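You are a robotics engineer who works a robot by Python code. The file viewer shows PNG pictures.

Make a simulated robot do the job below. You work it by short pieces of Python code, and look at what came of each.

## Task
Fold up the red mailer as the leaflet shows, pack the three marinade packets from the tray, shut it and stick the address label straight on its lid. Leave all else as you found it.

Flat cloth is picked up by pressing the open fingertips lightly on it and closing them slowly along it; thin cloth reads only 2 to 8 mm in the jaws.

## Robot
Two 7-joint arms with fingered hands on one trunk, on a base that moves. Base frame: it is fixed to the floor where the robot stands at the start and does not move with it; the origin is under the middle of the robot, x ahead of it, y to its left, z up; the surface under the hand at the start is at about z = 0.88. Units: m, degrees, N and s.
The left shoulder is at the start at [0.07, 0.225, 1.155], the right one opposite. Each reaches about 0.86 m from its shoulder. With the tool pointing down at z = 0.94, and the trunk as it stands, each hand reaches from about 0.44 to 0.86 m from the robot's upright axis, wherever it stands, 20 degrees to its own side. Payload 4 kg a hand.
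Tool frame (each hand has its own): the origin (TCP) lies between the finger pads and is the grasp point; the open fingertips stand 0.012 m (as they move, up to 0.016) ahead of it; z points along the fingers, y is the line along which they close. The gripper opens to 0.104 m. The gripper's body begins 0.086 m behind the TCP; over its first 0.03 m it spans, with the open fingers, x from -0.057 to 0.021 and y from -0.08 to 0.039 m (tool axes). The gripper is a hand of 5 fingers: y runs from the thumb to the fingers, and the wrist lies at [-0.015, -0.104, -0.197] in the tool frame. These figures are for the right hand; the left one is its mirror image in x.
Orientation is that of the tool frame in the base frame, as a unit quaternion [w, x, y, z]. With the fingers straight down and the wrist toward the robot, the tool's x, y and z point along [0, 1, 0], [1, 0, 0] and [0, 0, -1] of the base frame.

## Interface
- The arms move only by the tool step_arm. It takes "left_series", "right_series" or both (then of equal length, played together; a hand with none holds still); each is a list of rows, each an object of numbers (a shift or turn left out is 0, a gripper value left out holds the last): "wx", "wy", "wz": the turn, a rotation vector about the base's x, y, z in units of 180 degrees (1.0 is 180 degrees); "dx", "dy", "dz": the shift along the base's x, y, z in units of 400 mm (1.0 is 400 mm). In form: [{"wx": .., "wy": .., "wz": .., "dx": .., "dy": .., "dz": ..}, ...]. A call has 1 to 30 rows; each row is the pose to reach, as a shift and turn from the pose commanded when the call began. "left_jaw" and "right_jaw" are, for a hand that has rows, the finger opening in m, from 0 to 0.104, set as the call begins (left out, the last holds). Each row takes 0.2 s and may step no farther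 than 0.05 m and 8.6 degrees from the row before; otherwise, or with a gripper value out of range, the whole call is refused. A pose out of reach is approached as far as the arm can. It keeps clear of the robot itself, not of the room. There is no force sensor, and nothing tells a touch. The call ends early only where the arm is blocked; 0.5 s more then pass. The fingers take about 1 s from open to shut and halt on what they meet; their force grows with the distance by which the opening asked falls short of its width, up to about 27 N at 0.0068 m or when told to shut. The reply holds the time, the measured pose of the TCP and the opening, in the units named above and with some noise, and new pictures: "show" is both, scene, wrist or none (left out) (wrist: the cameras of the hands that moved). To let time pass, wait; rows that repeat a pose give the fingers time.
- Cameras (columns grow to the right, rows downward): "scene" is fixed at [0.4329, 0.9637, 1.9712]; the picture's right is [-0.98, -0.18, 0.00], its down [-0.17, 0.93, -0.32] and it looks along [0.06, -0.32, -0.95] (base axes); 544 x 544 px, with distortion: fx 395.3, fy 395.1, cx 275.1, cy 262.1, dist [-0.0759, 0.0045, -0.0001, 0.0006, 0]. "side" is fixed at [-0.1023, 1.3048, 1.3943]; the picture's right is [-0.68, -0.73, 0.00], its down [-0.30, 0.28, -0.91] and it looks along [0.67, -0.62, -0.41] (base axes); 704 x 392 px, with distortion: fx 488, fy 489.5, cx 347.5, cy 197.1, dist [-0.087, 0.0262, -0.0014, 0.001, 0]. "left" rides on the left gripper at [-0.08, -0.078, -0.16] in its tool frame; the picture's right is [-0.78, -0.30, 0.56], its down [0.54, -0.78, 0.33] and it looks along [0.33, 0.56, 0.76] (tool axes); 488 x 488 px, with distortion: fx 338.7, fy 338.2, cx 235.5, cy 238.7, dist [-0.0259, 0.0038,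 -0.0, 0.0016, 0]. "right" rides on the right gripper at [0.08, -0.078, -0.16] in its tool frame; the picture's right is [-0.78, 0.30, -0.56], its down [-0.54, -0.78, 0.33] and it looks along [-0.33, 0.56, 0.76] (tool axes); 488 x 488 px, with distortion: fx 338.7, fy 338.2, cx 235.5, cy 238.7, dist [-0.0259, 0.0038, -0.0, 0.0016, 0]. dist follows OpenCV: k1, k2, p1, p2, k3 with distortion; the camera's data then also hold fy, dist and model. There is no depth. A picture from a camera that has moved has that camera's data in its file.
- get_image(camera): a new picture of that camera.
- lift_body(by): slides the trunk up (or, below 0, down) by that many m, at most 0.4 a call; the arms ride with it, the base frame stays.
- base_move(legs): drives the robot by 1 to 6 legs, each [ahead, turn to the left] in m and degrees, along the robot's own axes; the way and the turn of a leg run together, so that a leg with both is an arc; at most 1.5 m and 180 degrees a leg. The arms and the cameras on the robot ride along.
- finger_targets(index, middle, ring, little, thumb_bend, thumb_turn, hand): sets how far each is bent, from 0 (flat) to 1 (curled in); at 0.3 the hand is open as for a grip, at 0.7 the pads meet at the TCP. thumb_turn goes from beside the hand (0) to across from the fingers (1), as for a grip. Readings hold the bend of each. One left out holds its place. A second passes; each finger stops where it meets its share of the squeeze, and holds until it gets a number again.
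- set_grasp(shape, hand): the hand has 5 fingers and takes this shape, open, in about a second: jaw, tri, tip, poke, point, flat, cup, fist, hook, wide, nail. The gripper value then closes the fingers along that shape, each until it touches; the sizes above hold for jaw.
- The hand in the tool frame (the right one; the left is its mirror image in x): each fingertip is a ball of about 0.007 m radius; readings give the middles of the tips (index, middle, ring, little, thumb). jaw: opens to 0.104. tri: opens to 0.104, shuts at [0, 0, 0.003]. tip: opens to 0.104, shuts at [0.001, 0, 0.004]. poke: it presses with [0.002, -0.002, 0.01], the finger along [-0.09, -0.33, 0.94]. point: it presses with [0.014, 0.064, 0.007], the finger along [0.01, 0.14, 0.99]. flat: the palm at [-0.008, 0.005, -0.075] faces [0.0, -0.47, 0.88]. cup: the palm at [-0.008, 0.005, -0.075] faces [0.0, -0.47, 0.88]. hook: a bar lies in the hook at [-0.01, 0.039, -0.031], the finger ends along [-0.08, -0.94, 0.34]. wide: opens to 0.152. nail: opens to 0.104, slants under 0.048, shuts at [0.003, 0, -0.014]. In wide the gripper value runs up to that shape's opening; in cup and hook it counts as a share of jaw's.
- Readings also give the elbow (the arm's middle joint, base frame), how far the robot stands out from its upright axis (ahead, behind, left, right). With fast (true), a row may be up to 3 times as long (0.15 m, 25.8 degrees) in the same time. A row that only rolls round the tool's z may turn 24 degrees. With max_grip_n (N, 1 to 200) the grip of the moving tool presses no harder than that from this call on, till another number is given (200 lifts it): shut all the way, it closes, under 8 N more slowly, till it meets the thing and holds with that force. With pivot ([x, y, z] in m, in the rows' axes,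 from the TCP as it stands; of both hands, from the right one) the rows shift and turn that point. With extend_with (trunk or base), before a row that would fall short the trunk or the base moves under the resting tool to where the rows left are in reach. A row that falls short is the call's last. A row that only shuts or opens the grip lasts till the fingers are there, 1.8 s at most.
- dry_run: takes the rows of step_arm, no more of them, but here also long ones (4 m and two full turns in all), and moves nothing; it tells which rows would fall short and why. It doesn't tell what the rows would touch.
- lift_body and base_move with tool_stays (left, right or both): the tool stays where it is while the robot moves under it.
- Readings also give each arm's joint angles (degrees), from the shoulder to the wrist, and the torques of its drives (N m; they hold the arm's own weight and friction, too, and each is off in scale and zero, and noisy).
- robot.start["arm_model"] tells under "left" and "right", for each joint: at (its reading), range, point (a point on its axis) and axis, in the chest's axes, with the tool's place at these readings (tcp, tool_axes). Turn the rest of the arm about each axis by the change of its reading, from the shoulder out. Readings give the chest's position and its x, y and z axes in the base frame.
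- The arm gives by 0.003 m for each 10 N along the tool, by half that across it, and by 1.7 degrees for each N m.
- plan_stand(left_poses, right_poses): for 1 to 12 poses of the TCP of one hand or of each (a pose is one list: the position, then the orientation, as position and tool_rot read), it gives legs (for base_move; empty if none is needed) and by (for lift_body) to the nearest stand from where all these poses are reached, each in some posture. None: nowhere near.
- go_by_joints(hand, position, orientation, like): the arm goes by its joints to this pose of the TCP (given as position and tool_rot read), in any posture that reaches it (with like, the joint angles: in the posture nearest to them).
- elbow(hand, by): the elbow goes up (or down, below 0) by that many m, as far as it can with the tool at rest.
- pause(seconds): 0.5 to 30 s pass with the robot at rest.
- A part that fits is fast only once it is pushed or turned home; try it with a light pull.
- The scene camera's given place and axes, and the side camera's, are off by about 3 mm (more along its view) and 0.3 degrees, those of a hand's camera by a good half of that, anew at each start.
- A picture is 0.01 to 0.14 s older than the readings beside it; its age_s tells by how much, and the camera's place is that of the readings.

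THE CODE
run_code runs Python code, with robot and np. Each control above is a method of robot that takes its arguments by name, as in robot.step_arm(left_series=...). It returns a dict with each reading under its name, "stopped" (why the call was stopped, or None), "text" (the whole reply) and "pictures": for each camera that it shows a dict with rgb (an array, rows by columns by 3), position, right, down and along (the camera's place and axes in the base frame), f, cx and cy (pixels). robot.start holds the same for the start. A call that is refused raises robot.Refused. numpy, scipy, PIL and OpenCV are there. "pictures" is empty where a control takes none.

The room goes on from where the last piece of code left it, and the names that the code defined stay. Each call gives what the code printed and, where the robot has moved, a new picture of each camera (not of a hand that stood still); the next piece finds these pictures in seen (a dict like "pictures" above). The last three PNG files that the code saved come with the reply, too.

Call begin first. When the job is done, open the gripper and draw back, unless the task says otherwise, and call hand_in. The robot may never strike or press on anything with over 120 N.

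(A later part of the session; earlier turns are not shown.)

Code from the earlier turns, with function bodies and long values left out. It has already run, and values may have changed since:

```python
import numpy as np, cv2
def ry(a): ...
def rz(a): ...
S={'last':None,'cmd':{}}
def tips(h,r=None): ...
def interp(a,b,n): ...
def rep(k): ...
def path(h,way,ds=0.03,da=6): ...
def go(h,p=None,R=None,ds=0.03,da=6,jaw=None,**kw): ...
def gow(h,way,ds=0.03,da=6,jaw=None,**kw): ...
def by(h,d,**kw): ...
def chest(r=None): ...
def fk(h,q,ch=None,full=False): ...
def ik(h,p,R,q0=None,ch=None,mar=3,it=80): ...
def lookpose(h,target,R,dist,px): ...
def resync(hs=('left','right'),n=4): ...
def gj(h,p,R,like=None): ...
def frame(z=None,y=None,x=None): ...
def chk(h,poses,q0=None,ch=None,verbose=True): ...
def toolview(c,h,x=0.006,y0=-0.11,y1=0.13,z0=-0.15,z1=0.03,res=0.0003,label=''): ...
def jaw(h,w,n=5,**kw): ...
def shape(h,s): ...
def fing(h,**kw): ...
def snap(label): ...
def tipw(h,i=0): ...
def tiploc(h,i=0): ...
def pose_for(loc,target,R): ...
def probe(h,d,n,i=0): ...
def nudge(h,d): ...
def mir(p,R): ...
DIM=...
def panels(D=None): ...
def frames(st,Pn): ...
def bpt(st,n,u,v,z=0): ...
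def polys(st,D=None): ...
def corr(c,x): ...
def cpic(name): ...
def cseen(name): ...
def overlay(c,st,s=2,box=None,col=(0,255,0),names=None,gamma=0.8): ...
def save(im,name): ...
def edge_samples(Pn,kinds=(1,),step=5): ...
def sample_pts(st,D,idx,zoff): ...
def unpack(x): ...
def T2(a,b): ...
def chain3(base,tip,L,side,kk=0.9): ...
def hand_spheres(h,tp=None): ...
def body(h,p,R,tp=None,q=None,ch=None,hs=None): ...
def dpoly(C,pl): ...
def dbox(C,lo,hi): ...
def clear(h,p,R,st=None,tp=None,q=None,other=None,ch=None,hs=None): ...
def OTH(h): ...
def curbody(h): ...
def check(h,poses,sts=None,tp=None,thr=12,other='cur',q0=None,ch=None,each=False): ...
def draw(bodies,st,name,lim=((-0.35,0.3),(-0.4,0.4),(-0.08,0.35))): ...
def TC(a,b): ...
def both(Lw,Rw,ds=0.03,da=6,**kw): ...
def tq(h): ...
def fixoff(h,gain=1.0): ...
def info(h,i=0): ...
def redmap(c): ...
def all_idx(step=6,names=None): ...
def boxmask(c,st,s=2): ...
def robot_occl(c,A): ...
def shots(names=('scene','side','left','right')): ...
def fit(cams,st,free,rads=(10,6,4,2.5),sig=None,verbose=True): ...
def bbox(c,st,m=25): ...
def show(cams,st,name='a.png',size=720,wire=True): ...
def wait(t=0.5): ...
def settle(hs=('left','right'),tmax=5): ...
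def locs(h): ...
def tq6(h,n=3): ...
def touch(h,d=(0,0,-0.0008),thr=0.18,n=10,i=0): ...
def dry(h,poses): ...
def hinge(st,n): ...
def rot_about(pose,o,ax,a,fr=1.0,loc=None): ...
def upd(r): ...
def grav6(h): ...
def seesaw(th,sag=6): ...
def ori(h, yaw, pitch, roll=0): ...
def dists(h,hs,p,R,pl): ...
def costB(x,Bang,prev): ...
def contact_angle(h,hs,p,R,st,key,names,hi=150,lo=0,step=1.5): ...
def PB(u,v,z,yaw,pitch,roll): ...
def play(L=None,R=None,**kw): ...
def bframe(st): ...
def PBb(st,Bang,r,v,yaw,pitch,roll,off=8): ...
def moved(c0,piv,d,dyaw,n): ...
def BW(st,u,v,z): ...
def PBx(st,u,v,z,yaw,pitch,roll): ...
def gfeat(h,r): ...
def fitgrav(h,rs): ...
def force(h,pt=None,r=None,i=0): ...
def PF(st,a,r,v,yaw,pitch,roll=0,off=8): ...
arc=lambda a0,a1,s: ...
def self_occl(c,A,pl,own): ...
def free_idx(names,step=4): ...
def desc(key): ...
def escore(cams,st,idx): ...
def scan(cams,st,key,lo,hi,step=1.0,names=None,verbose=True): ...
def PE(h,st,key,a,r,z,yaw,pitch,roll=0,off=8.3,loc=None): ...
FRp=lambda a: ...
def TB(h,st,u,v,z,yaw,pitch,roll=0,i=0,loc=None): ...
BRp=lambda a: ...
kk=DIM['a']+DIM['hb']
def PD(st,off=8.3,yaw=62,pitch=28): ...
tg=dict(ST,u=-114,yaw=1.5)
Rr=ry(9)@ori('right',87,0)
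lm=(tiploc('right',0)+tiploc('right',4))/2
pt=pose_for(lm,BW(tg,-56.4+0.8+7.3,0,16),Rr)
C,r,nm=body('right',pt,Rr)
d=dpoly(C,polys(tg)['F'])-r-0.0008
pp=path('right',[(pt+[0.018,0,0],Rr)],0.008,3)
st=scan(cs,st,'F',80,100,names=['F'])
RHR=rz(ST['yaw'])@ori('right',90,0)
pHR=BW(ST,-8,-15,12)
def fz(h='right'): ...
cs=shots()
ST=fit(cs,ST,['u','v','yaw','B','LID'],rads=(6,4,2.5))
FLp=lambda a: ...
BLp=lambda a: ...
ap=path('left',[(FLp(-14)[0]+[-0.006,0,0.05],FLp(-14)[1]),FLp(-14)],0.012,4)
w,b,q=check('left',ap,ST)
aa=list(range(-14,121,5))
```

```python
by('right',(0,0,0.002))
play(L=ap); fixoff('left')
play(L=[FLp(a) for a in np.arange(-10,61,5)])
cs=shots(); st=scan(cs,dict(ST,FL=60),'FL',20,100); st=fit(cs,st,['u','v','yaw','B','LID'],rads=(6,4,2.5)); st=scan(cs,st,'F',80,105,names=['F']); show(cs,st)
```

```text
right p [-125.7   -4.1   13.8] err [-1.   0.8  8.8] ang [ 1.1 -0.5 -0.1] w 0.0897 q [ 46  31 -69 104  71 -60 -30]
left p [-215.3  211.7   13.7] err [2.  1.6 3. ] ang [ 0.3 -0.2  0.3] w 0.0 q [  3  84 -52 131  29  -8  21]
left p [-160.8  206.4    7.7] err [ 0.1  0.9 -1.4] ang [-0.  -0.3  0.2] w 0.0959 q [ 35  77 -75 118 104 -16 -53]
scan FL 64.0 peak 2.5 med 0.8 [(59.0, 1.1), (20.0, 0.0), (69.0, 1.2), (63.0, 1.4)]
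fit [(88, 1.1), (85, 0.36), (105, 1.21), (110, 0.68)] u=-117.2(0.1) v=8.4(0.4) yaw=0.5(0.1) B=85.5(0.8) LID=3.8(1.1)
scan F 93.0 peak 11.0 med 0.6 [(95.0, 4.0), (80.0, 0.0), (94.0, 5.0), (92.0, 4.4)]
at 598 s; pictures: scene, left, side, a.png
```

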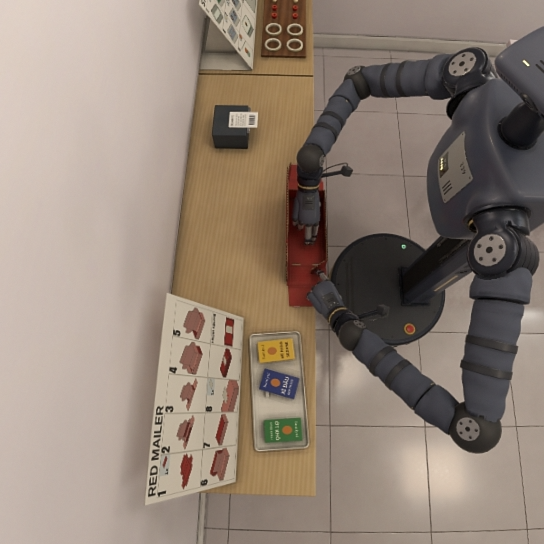

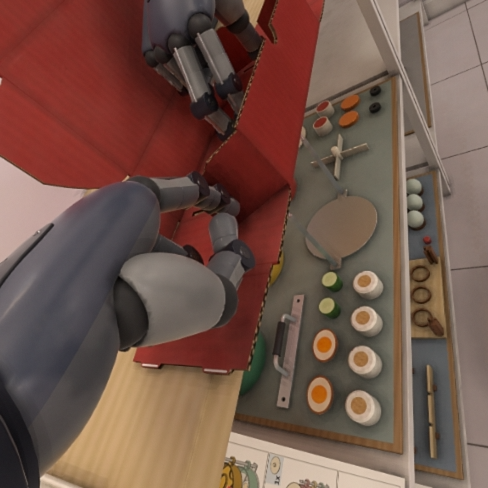

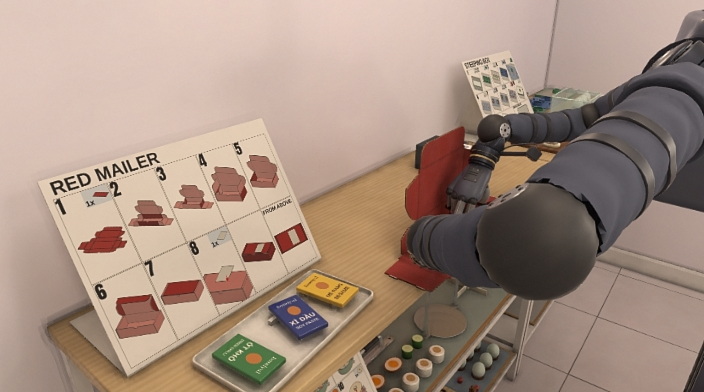

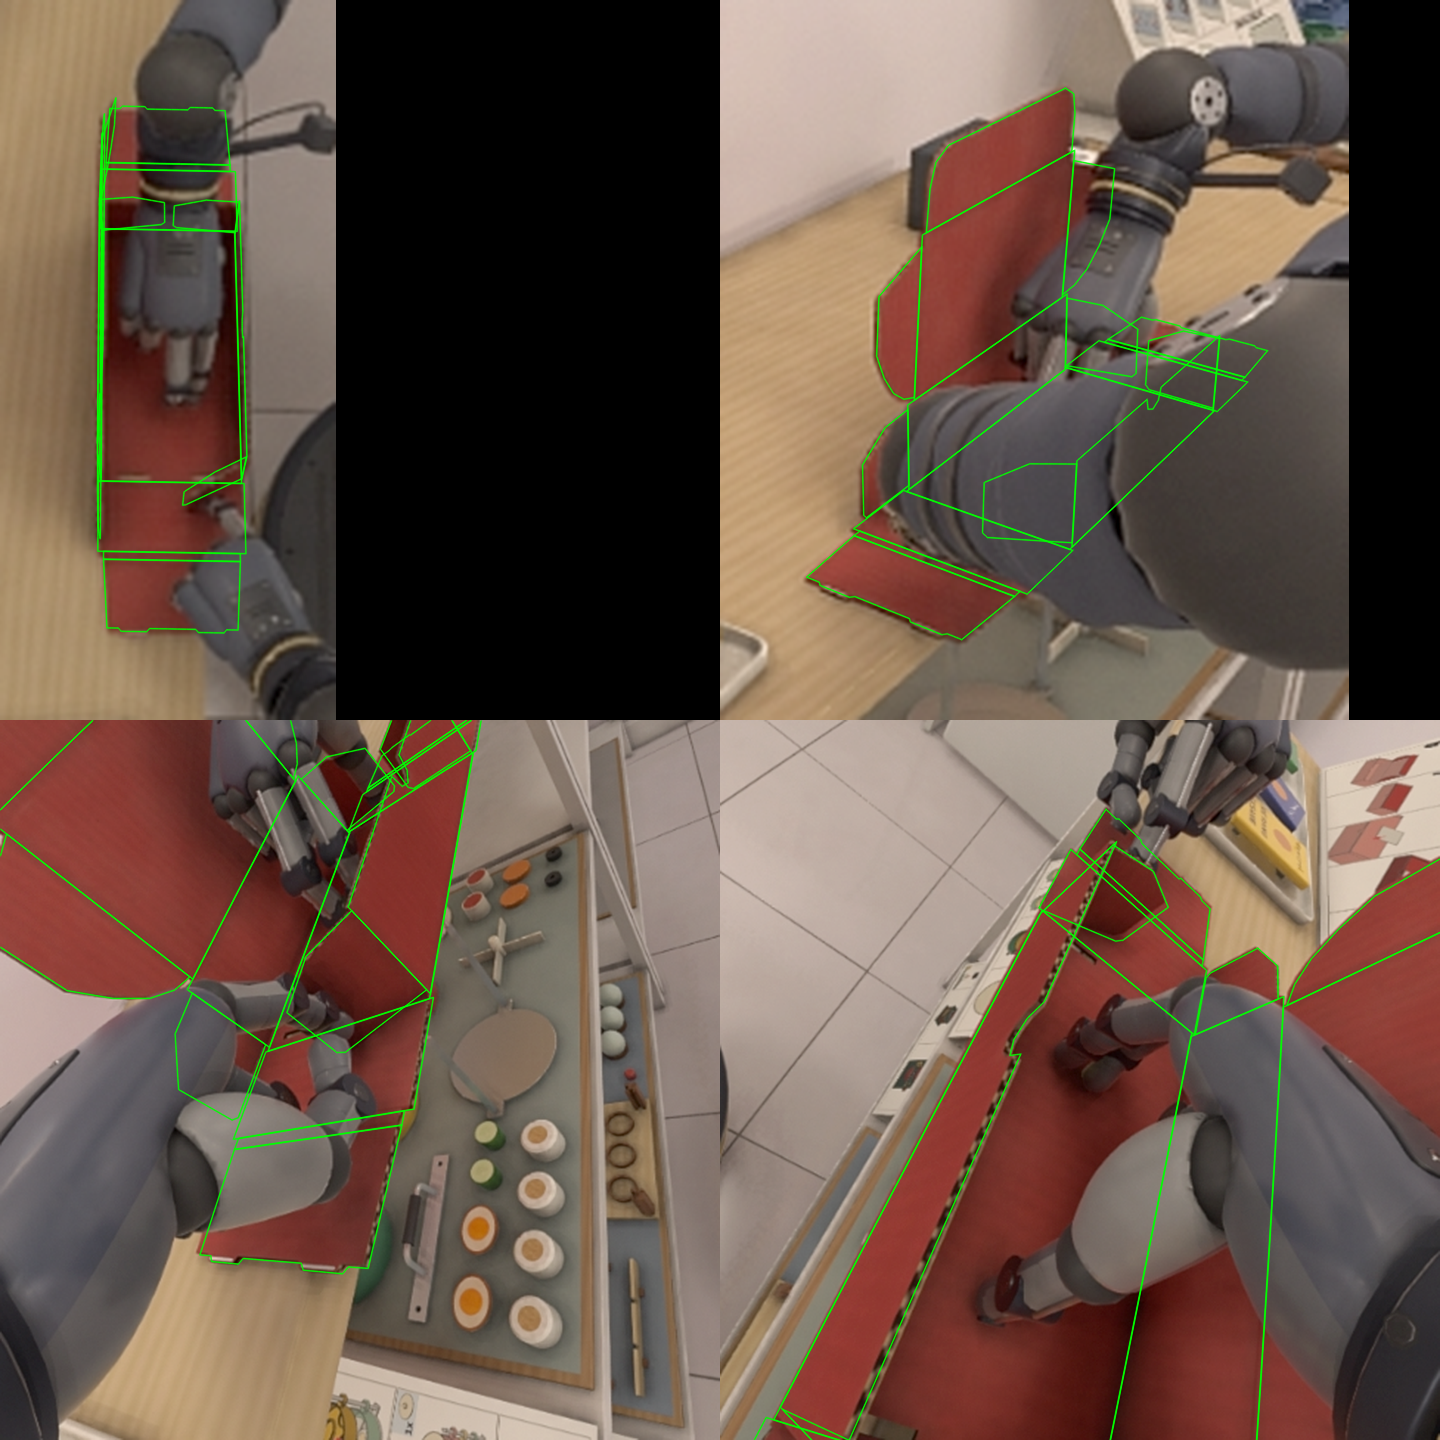

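```python
ST=dict(st,v=9.0)
play(L=[FLp(a) for a in np.arange(64,115,5)]); wait(10)
cs1=shots(); st1=scan(cs1,dict(ST,FL=114),'FL',80,140)
play(L=[FLp(a) for a in np.arange(110,54,-5)])
cs=shots(); st=scan(cs,dict(ST,FL=90),'FL',60,120); ST=fit(cs,st,['u','v','yaw','B','LID'],rads=(4,2.5)); show(cs,ST)
ap=path('left',[TB('left',ST,-20,175,45,-72,14),TB('left',ST,30,185,50,-85,12),TB('left',ST,76,180,42,-90,12),BLp(-18)],0.015,4)
w,b,q=check('left',ap,ST,thr=40)
aa=list(range(-18,116,5))
w2,b2,_=check('left',[BLp(a) for a in aa],[dict(ST,BL=max(0,a)) for a in aa],q0=q,thr=40)
```

```text
left p [-140.9  171.8    4.7] err [ 0.1 -0.4 -2.5] ang [ 0.1 -0.2  0.2] w 0.0001 q [ 39  69 -74 114 103 -25 -55]
scan FL 119.0 peak 2.7 med 0.8 [(116.0, 1.7), (80.0, 0.0), (98.0, 1.2), (121.0, 1.7)]
left p [-164.2  208.3    6.4] err [-1.7  0.8 -2.1] ang [-0.1 -0.1 -0.1] w 0.0 q [ 34  77 -74 119 104 -16 -53]
scan FL 95.0 peak 3.2 med 0.9 [(91.0, 1.3), (60.0, 0.0), (99.0, 1.1), (95.0, 2.1)]
fit [(98, 0.96), (87, 0.27), (99, 3.05), (115, 0.49)] u=-117.2(0.1) v=9.4(0.4) yaw=0.5(0.1) B=84.8(0.7) LID=4.8(1.0)
left ik 0.0002 q [ 51  49 -66  75 118 -66 -86] {'table': (17.4, 'iT', 15), 'base': (35.7, 'iT', 15), 'F': (38.0, 'i3', 0), 'B': (28.5, 'i3', 15), 'LID': (39.3, 'i2', 15), 'FL': (30.3, 'i3', 0), 'BL': (9.2, 'i3', 14), 'SL': (19.8, 'iT', 0), 'PL': (28.3, 'iT', 1), 'IL': (30.8, 't3', 0), 'DL': (22.8, 'i2', 15)}
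left ik 0.0002 q [ 43  65 -71 109 102 -34 -51] {'table': (17.4, 'iT', 0), 'base': (19.6, 'iT', 23), 'B': (28.5, 'i3', 0), 'LID': (31.6, 'i2', 26), 'FL': (14.2, 'i3', 25), 'BL': (-1.8, 'i3', 17), 'SL': (16.1, 'iT', 5), 'PL': (25.4, 'iT', 6), 'IL': (29.5, 't3', 5), 'DL': (8.8, 'palm', 26)}
at 613 s; pictures: scene, left, side, a.png
```

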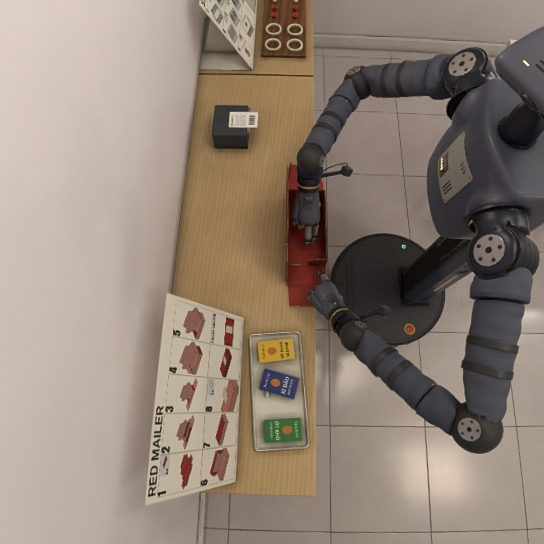

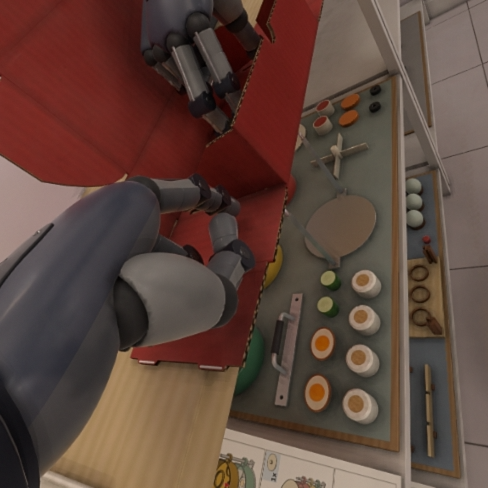

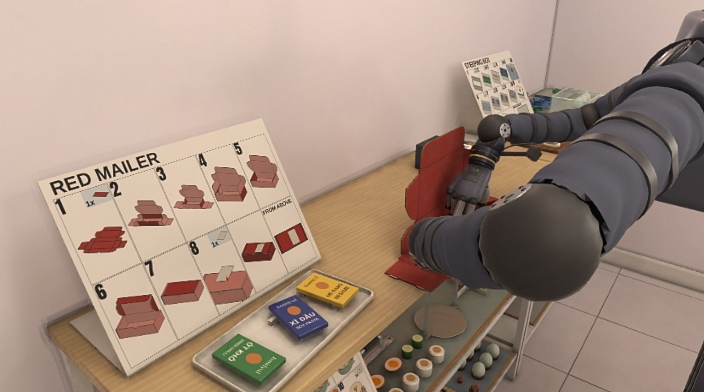

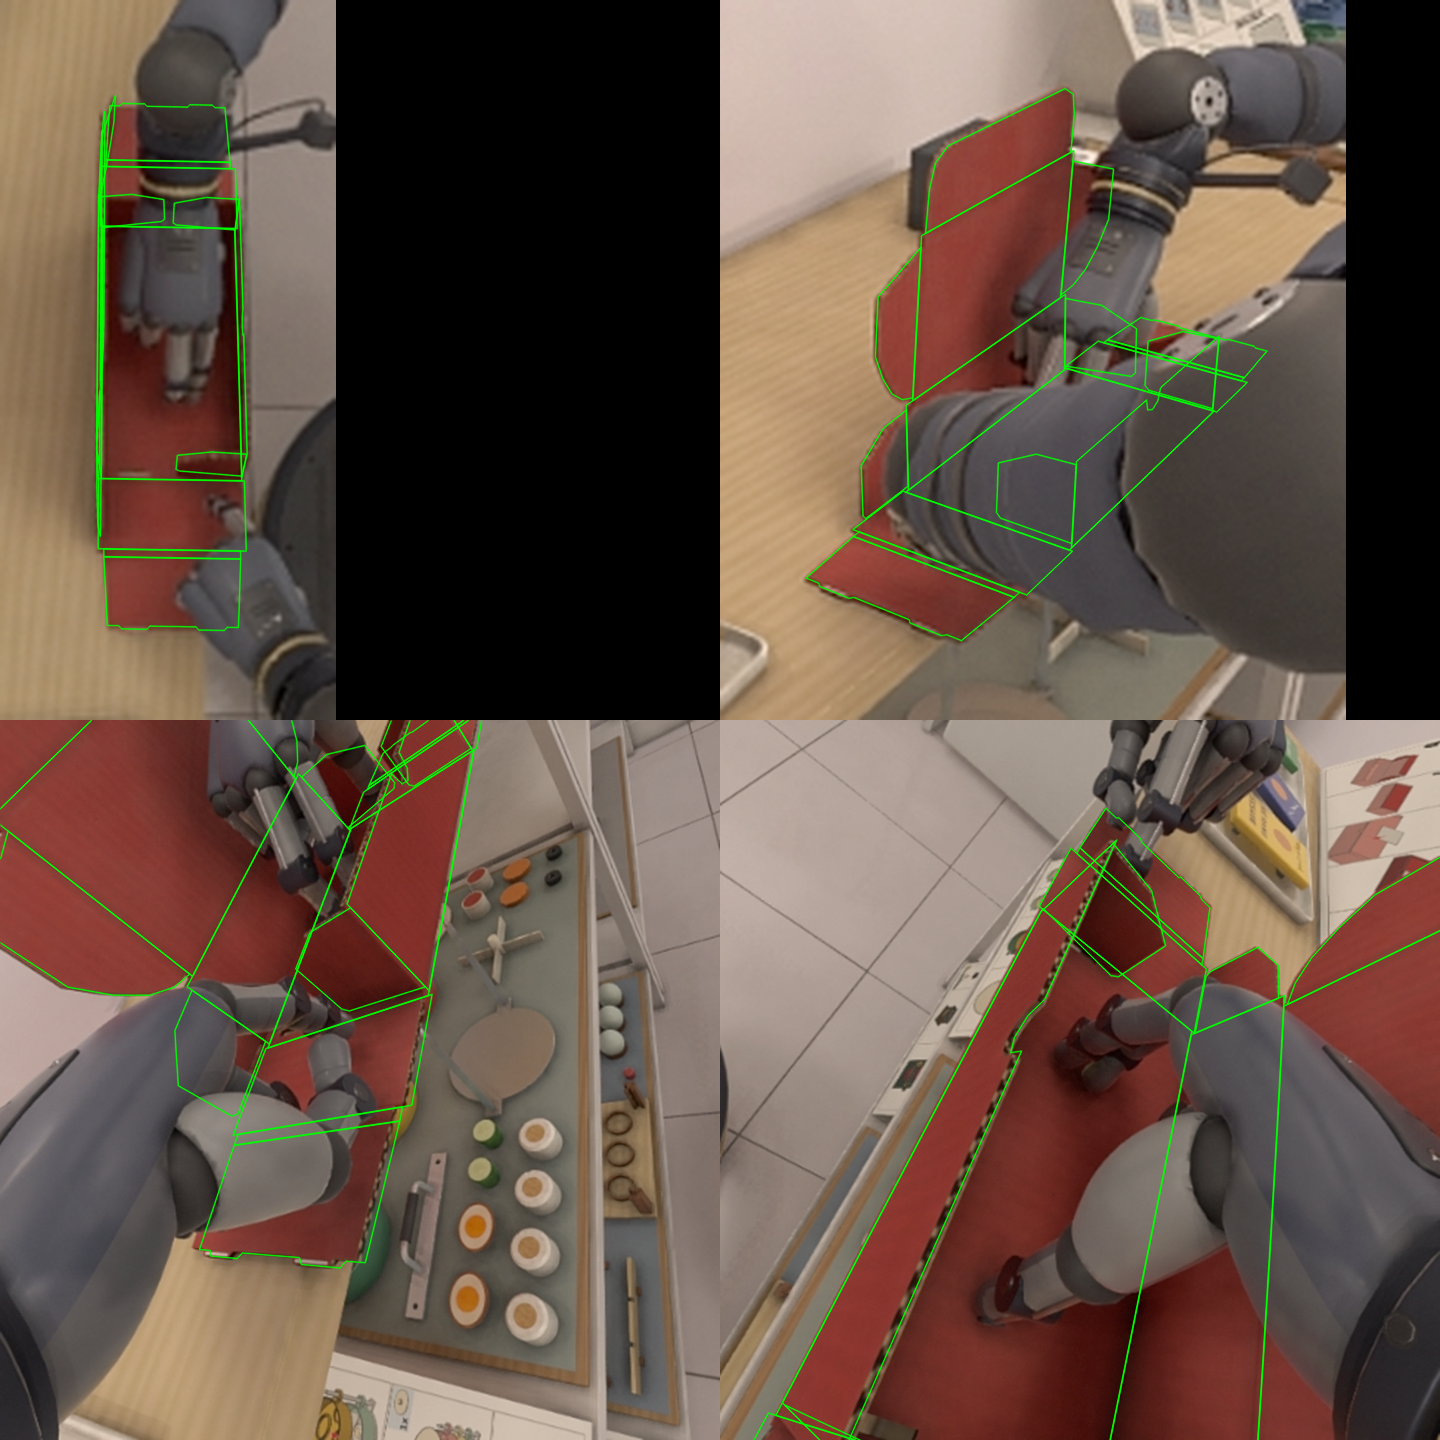

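```python
play(L=ap); fixoff('left')
play(L=[BLp(a) for a in np.arange(-13,66,5)])
cs=shots(); st=scan(cs,dict(ST,BL=60),'BL',20,100); ST=fit(cs,st,['u','v','yaw','B','LID'],rads=(6,4,2.5))
aa=list(np.arange(66,112,5))
check('left',[BLp(a) for a in aa],[dict(ST,BL=max(0,a)) for a in aa],thr=15)
play(L=[BLp(a) for a in aa]); wait(10)
cs1=shots(); st1=scan(cs1,dict(ST,BL=112),'BL',80,140)
play(L=[BLp(a) for a in np.arange(106,54,-5)])
go('left',*TB('left',ST,10,165,45,-78,14),ds=0.012)
cs=shots(); st=scan(cs,dict(ST,BL=85),'BL',60,120);  st=fit(cs,st,['u','v','yaw','B','LID','DL'],rads=(6,4,2.5)); st=scan(cs,st,'BL',60,120); st=scan(cs,st,'FL',60,120); show(cs,st)
```

```text
left p [-25.  212.4   9.2] err [-1.2 -1.8 -2. ] ang [ 0.3 -0.2  0.1] w 0.0 q [ 50  49 -65  76 118 -66 -86]
left p [-86.3 210.2  16.6] err [0.1 2.5 1. ] ang [ 0.5 -0.3 -0.2] w 0.0961 q [ 43  63 -67  99 114 -46 -70]
scan BL 62.0 peak 1.6 med 0.2 [(64.0, 0.8), (20.0, 0.0), (61.0, 1.4), (70.0, 0.8)]
fit [(174, 0.89), (19, 1.6), (76, 1.82), (108, 0.77)] u=-116.9(0.2) v=8.7(0.4) yaw=0.3(0.1) B=86.3(0.5) LID=26.6(1.1)
left ik 0.0002 q [ 43  64 -71 108 102 -34 -52] {'FL': (13.5, 'i3', 8), 'BL': (-1.8, 'i3', 5), 'DL': (-0.6, 'm1', 9)}
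left p [-103.7  177.2   15.7] err [-0.5  1.6  0.2] ang [ 0.  -0.3 -0.3] w 0.0961 q [ 42  64 -70 108 102 -35 -53]
scan BL 109.0 peak 0.8 med 0.3 [(109.0, 0.3), (80.0, 0.0), (109.0, 0.6), (103.0, 0.1)]
left p [-82.8 212.3  15. ] err [-0.5  1.3  0.2] ang [-0.2 -0.1 -0. ] w 0.0959 q [ 44  63 -67  97 116 -48 -73]
left p [-105.7  236.6   30.7] err [1.1 1.3 0.3] ang [ 0.2 -0.4  0.1] w 0.0959 q [ 40  70 -65 103 121 -44 -75]
scan BL 83.0 peak 2.0 med 0.2 [(87.0, 0.4), (60.0, 0.0), (83.0, 1.8), (81.0, 0.6)]
fit [(173, 0.81), (21, 0.95), (92, 2.37), (110, 0.72)] u=-117.0(0.2) v=9.6(0.4) yaw=0.5(0.1) B=86.2(0.5) LID=27.4(1.3) DL=-11.6(2.1)
scan BL 84.0 peak 2.4 med 0.2 [(87.0, 0.6), (60.0, 0.0), (84.0, 1.8), (82.0, 0.7)]
scan FL 97.0 peak 3.5 med 0.8 [(91.0, 1.0), (60.0, 0.0), (96.0, 1.6), (101.0, 2.2)]
at 637 s; pictures: scene, left, side, a.png
```

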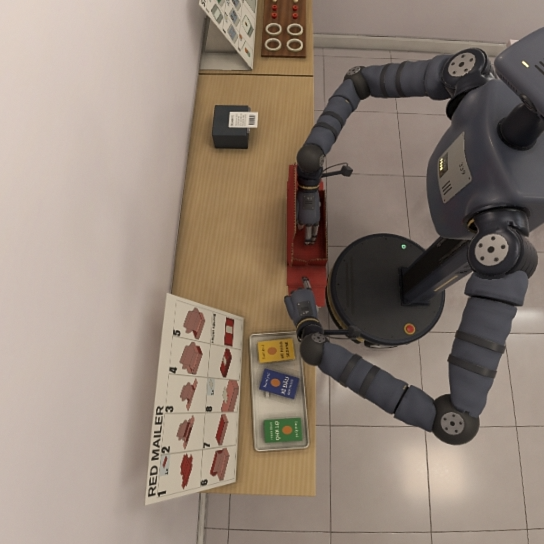

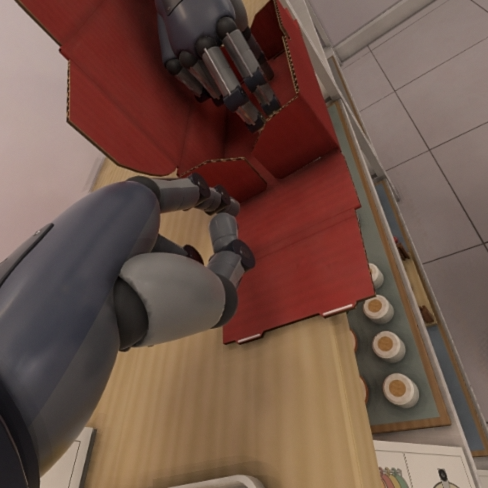

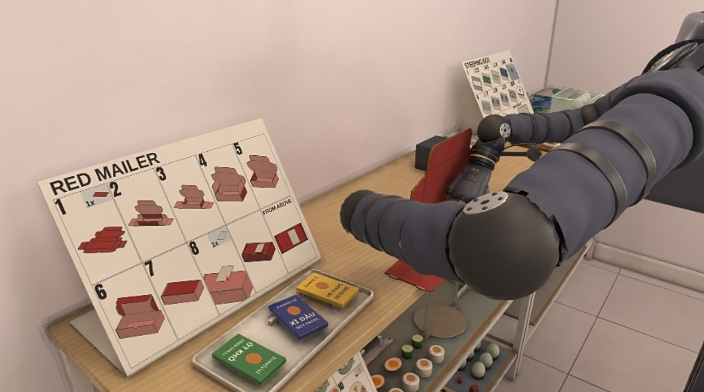

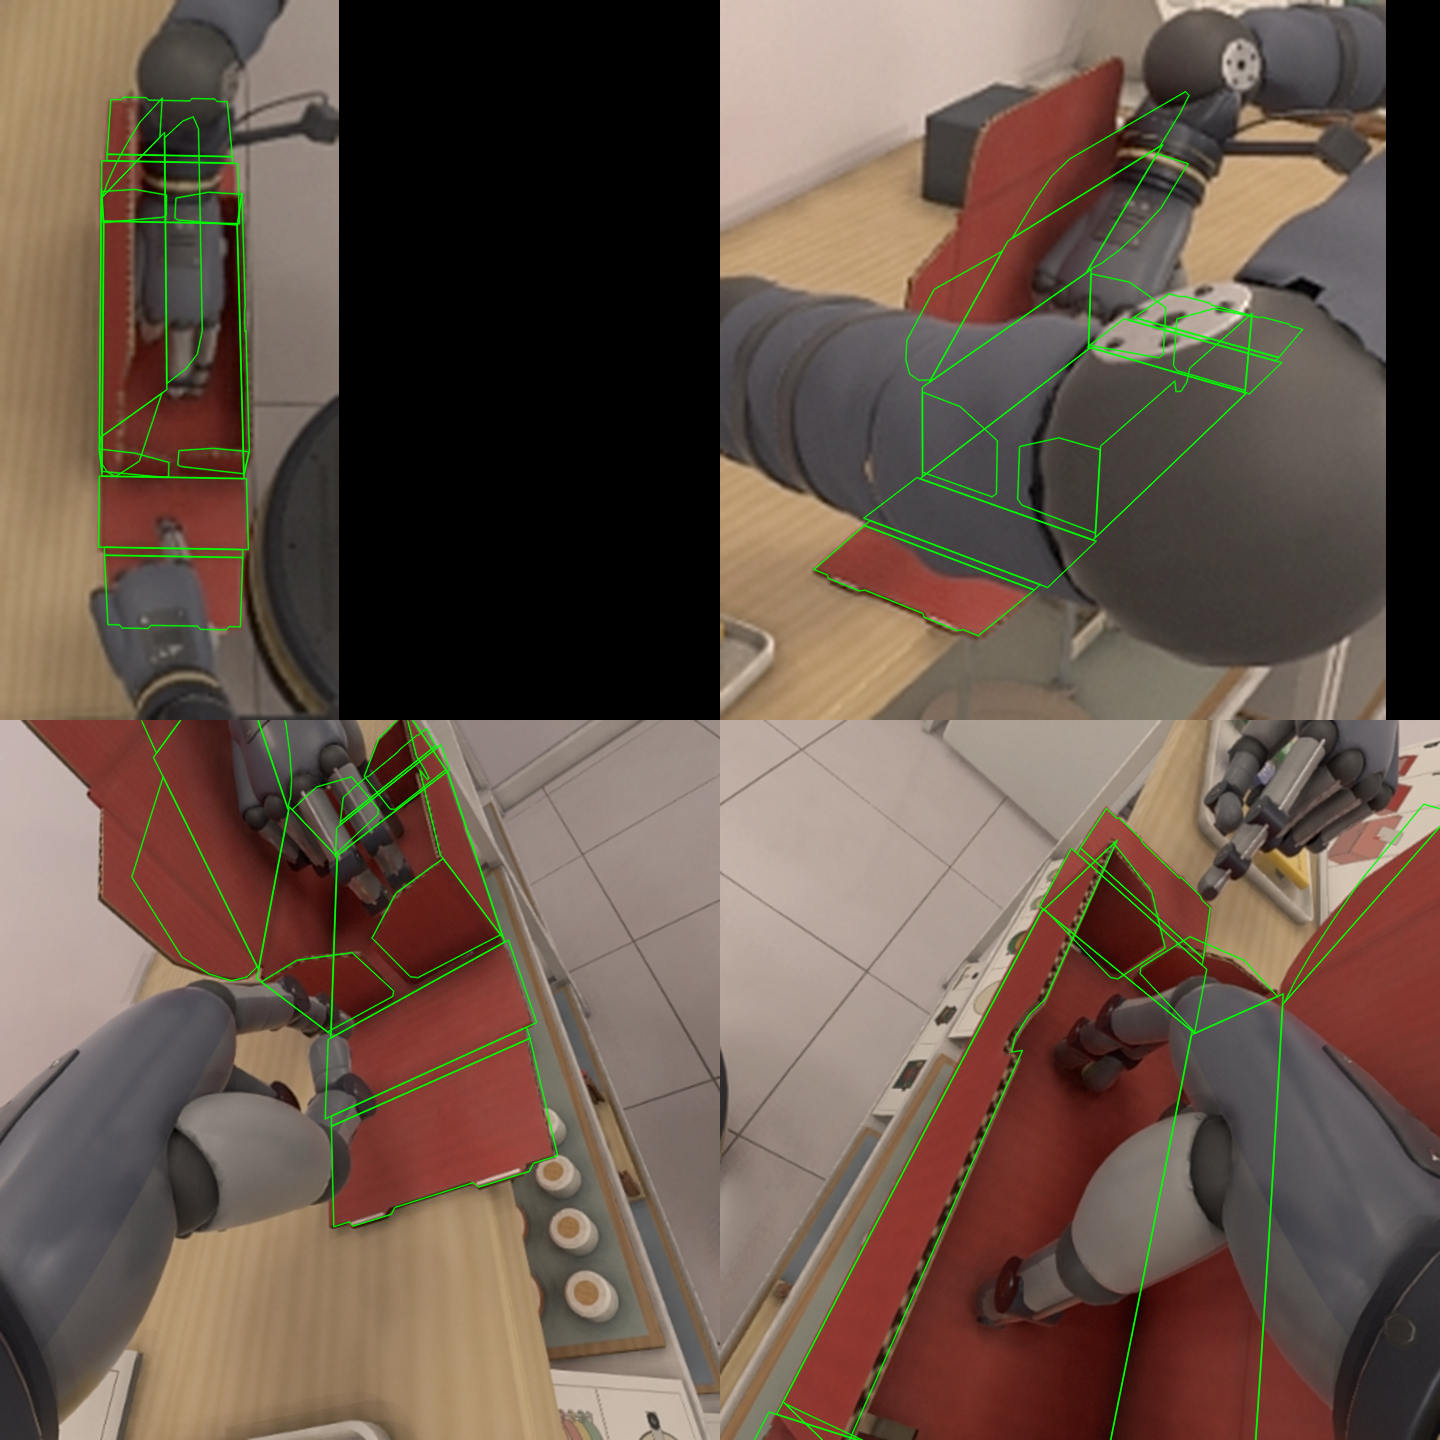

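```python
st=fit(cs,dict(st,B=93,LID=4,DL=0),['u','v','yaw','B','LID','DL'],rads=(6,4,2.5)); st=scan(cs,st,'BL',60,120); st=scan(cs,st,'FL',60,120); st=scan(cs,st,'F',80,105,names=['F']); show(cs,st)
ST=dict(st); print(DIM)
```

```text
fit [(132, 1.06), (56, 0.29), (102, 2.32), (117, 0.7)] u=-117.1(0.2) v=9.6(0.4) yaw=0.5(0.1) B=86.5(1.3) LID=9.5(1.7) DL=3.6(1.3)
scan BL 85.0 peak 2.7 med 0.2 [(87.0, 0.8), (60.0, 0.0), (85.0, 1.9), (82.0, 0.7)]
scan FL 97.0 peak 3.4 med 0.8 [(91.0, 1.0), (60.0, 0.0), (97.0, 1.6), (101.0, 2.1)]
scan F 94.0 peak 11.7 med 0.8 [(94.0, 4.0), (80.0, 0.0), (94.0, 8.0), (92.0, 4.2)]
{'a': 56.44797250511036, 'b': 113.75968907416558, 'e': 110.75968907416558, 'hf': 57.63891423031275, 'hb': 58.68409346072994, 'el': 52.99113175445756, 'hs': 58.5, 'sp': 6.5, 'hi': 55.200570035081775, 'lid': 109.44154321178851, 'lw': 103.0, 'dl': 47.70878401057299, 'tl': 49.53365209161089, 'tw': 98.32490181798437, 'so': 58.5, 'si': 53.975043510305625, 'si2': 50.93088319584328}
at 637 s; pictures: a.png
```

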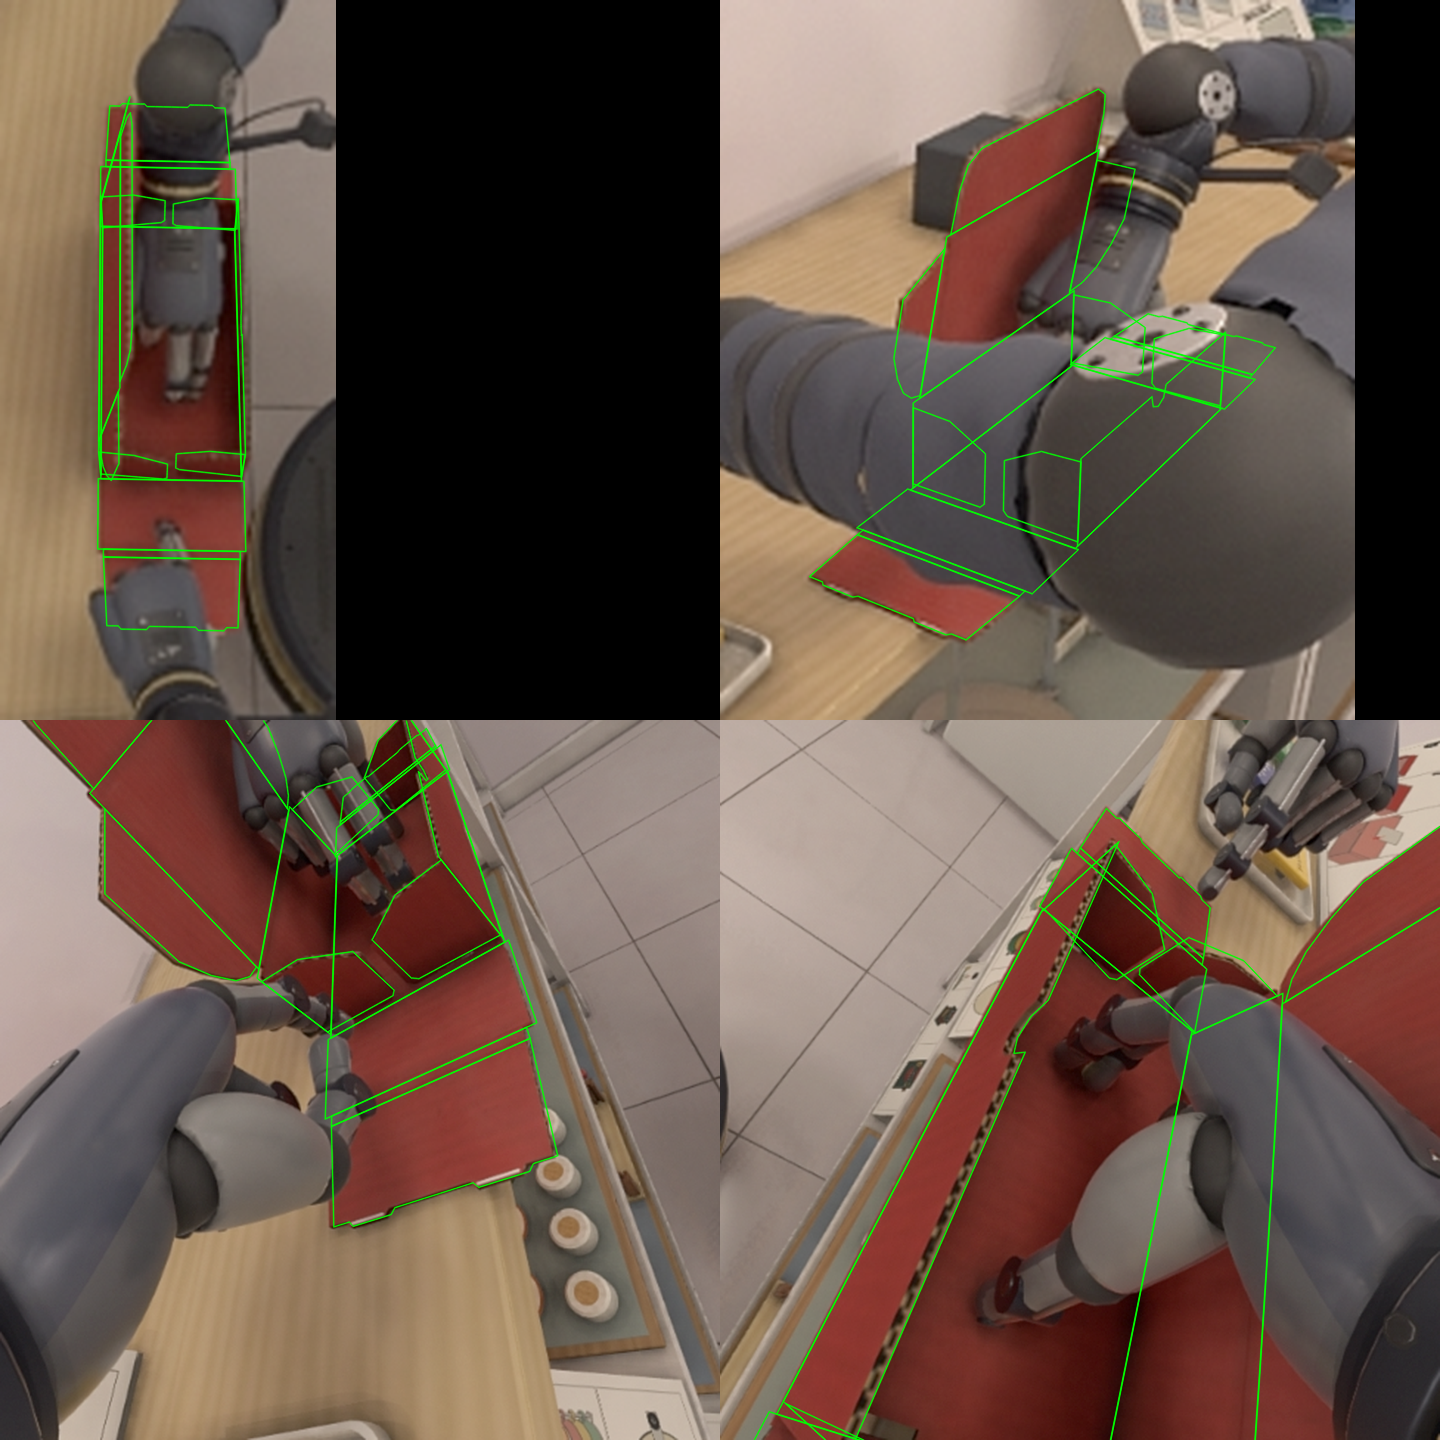

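```python
def PDL(st,off=8.3,yaw=-62,pitch=28):
    t=bpt(st,'DL',kk+68,138,off); R_=rz(st['yaw'])@ori('left',yaw,pitch)
    return (pose_for(tiploc('left',0),t,R_),R_)
s_end=dict(ST,B=82,LID=0,DL=0)
p0=PDL(ST,22)
ap=path('left',[(S['cmd']['left'][0]+[-0.01,0.02,0.04],None),(p0[0]+[-0.005,0.04,0],p0[1]),p0],0.015,4)
w,b,q=check('left',ap,ST,thr=20)
pp=interp(p0,PDL(s_end),10)
check('left',pp[-1:],s_end,q0=q,thr=20)
def PFL(st,a,off=8.3,v=80,r=46):
    t=bpt(dict(st,F=a),'F',-DIM['a']-r,v,off); R_=rz(st['yaw'])@ori('left',-85,8)
    return (pose_for(tiploc('left',0),t,R_),R_)
f0=PFL(ST,ST['F'],16)
ap2=path('left',[(f0[0]+[0,0.02,0.05],f0[1]),f0],0.015,4)
if w<0.002 and min(v[0] for v in b.values())>5:
    play(L=ap); play(L=pp); wait(3)
    go('left',*p0,ds=0.008); go('left',p0[0]+[-0.02,0.03,0],ds=0.015)
    cs=shots(); st=fit(cs,dict(ST,B=86,LID=2),['u','v','yaw','B','LID','DL'],rads=(8,6,4,2.5)); show(cs,st)
    ap2=path('left',[(f0[0]+[0,0.02,0.05],f0[1]),f0],0.015,4)
    check('left',ap2,st,thr=20); check('left',[PFL(st,82)],dict(st,F=82),thr=20)
```

```text
left ik 0.0002 q [ 35  78 -62 116 138 -22 -77] {'DL': (12.0, 'i3', 12)}
left ik 0.0001 q [ 40  73 -63 110 134 -26 -73] {'DL': (0.5, 'iT', 0)}
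left p [-104.1  202.5   96.6] err [-1.3  1.3 -0.7] ang [ 0.2 -0.2  0.1] w 0.0959 q [ 33  79 -60 117 138 -22 -78]
left p [-65.6 203.8 101.7] err [0.4 0.9 1.5] ang [ 0.1 -0.1  0.1] w 0.0 q [ 40  74 -63 110 134 -26 -73]
left p [-102.2  201.9   95.6] err [ 0.6  0.8 -1.7] ang [ 0.2 -0.1  0. ] w 0.0 q [ 34  78 -61 116 138 -22 -78]
left p [-121.9  235.1   98.2] err [0.9 3.9 0.9] ang [ 0.1 -0.2  0.1] w 0.0 q [ 26  84 -56 117 152 -24 -93]
fit [(142, 0.95), (79, 0.29), (192, 1.95), (123, 0.51)] u=-117.2(0.1) v=10.1(0.6) yaw=0.4(0.1) B=85.0(1.2) LID=3.8(1.6) DL=-1.0(2.0)
left ik 0.0 q [ 45  63 -69 115  98 -46 -50] {'F': (6.0, 'tT', 11), 'FL': (6.3, 'tT', 11), 'other': (26.5, 'iT/i2', 11)}
left ik 0.0 q [ 45  66 -71 119  97 -43 -50] {'F': (0.5, 'iT', 0), 'FL': (6.8, 'tT', 0)}
at 647 s; pictures: scene, left, side, a.png
```

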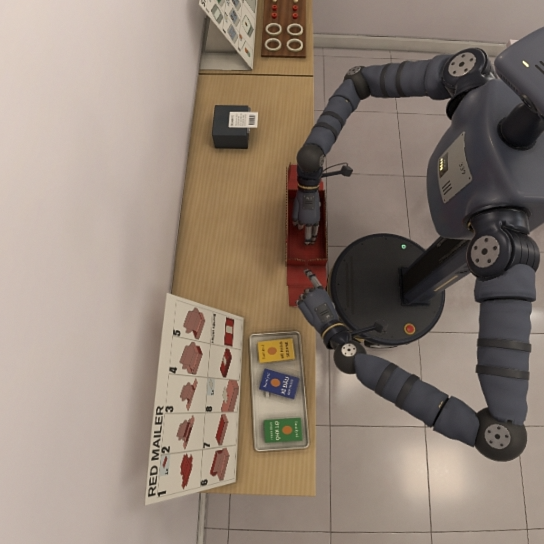

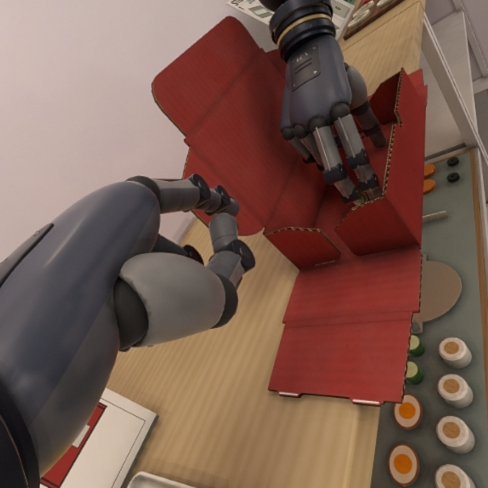

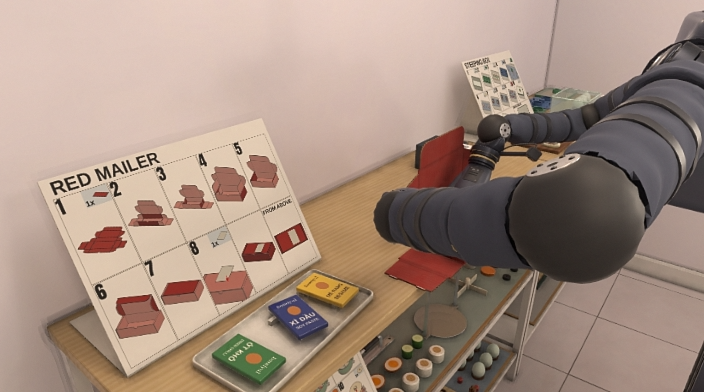

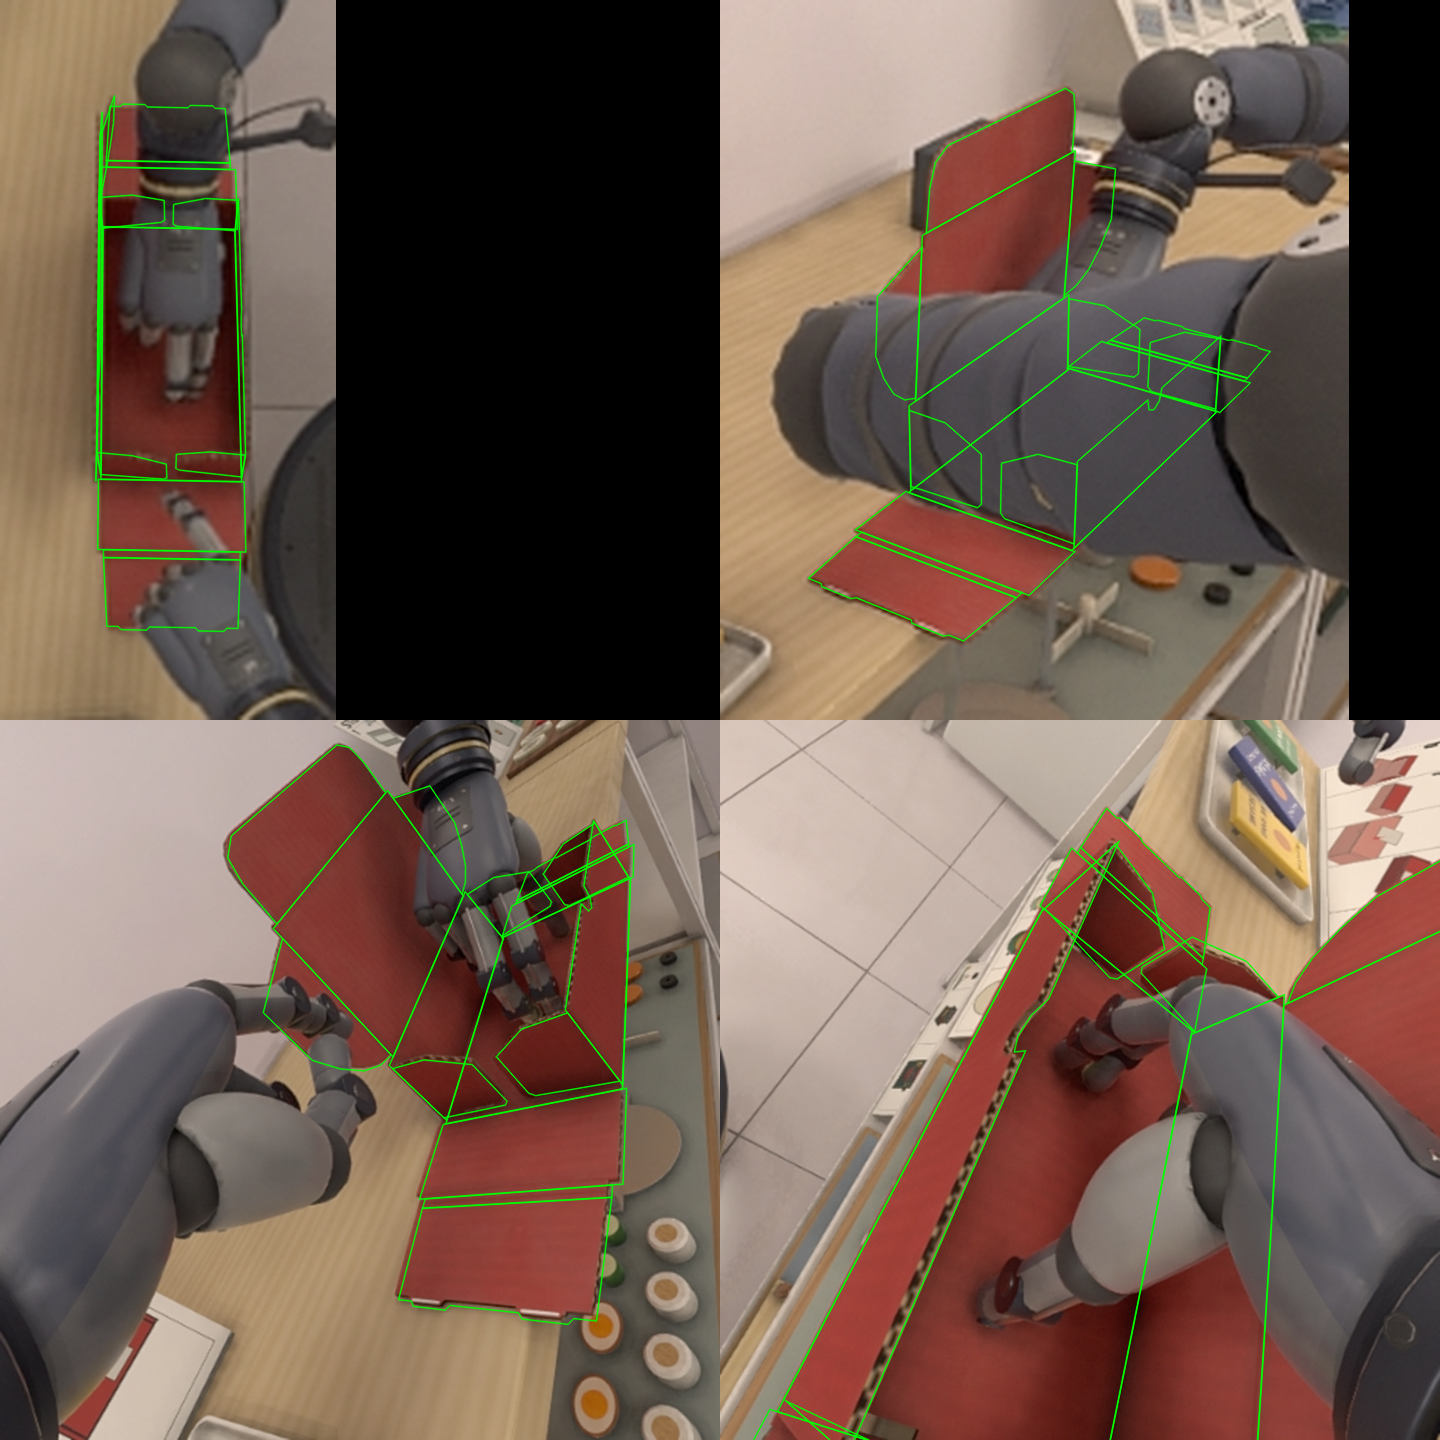

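```python
ST=dict(st,F=93)
play(L=ap2); fixoff('left')
go('left',*PFL(ST,83),ds=0.003); wait(2)
cs1=shots(('right',)); scan(cs1,ST,'F',70,105,names=['F'])
go('left',*f0,ds=0.004); go('left',f0[0]+[0,0.02,0.05],ds=0.015)
cs=shots(); st=scan(cs,ST,'F',75,105,names=['F']); st=scan(cs,st,'FL',60,120);  st=fit(cs,st,['u','v','yaw','B','LID'],rads=(4,2.5)); show(cs,st)
```

```text
left p [-144.   152.    39.6] err [2.8 0.4 0.8] ang [ 0.1 -0.3 -0.1] w 0.0 q [ 44  63 -69 115  97 -46 -50]
left p [-167.3  154.    38.3] err [-3.7  0.1 -1.1] ang [ 0.3 -0.2  0.2] w 0.0963 q [ 43  66 -69 119  96 -44 -49]
scan F 82.0 peak 1.5 med 0.1 [(82.0, 2.3)]
left p [-149.3  153.4   38.3] err [-2.5  1.8 -0.5] ang [ 0.3 -0.3 -0.1] w 0.0963 q [ 44  64 -69 116  97 -45 -50]
left p [-150.3  174.    88.7] err [-3.5  2.5 -0.1] ang [ 0.3 -0.4 -0.1] w 0.0963 q [ 49  70 -67 120 103 -49 -50]
scan F 89.0 peak 11.7 med 1.2 [(88.0, 3.1), (75.0, 0.0), (89.0, 9.9), (87.0, 3.3)]
scan FL 95.0 peak 2.5 med 0.3 [(60.0, 0.0), (60.0, 0.0), (93.0, 1.2), (96.0, 1.8)]
fit [(102, 0.94), (72, 1.19), (144, 1.56), (95, 0.57)] u=-116.9(0.2) v=9.0(0.5) yaw=0.3(0.1) B=86.6(0.9) LID=1.1(1.4)
at 657 s; pictures: scene, left, side, a.png
```

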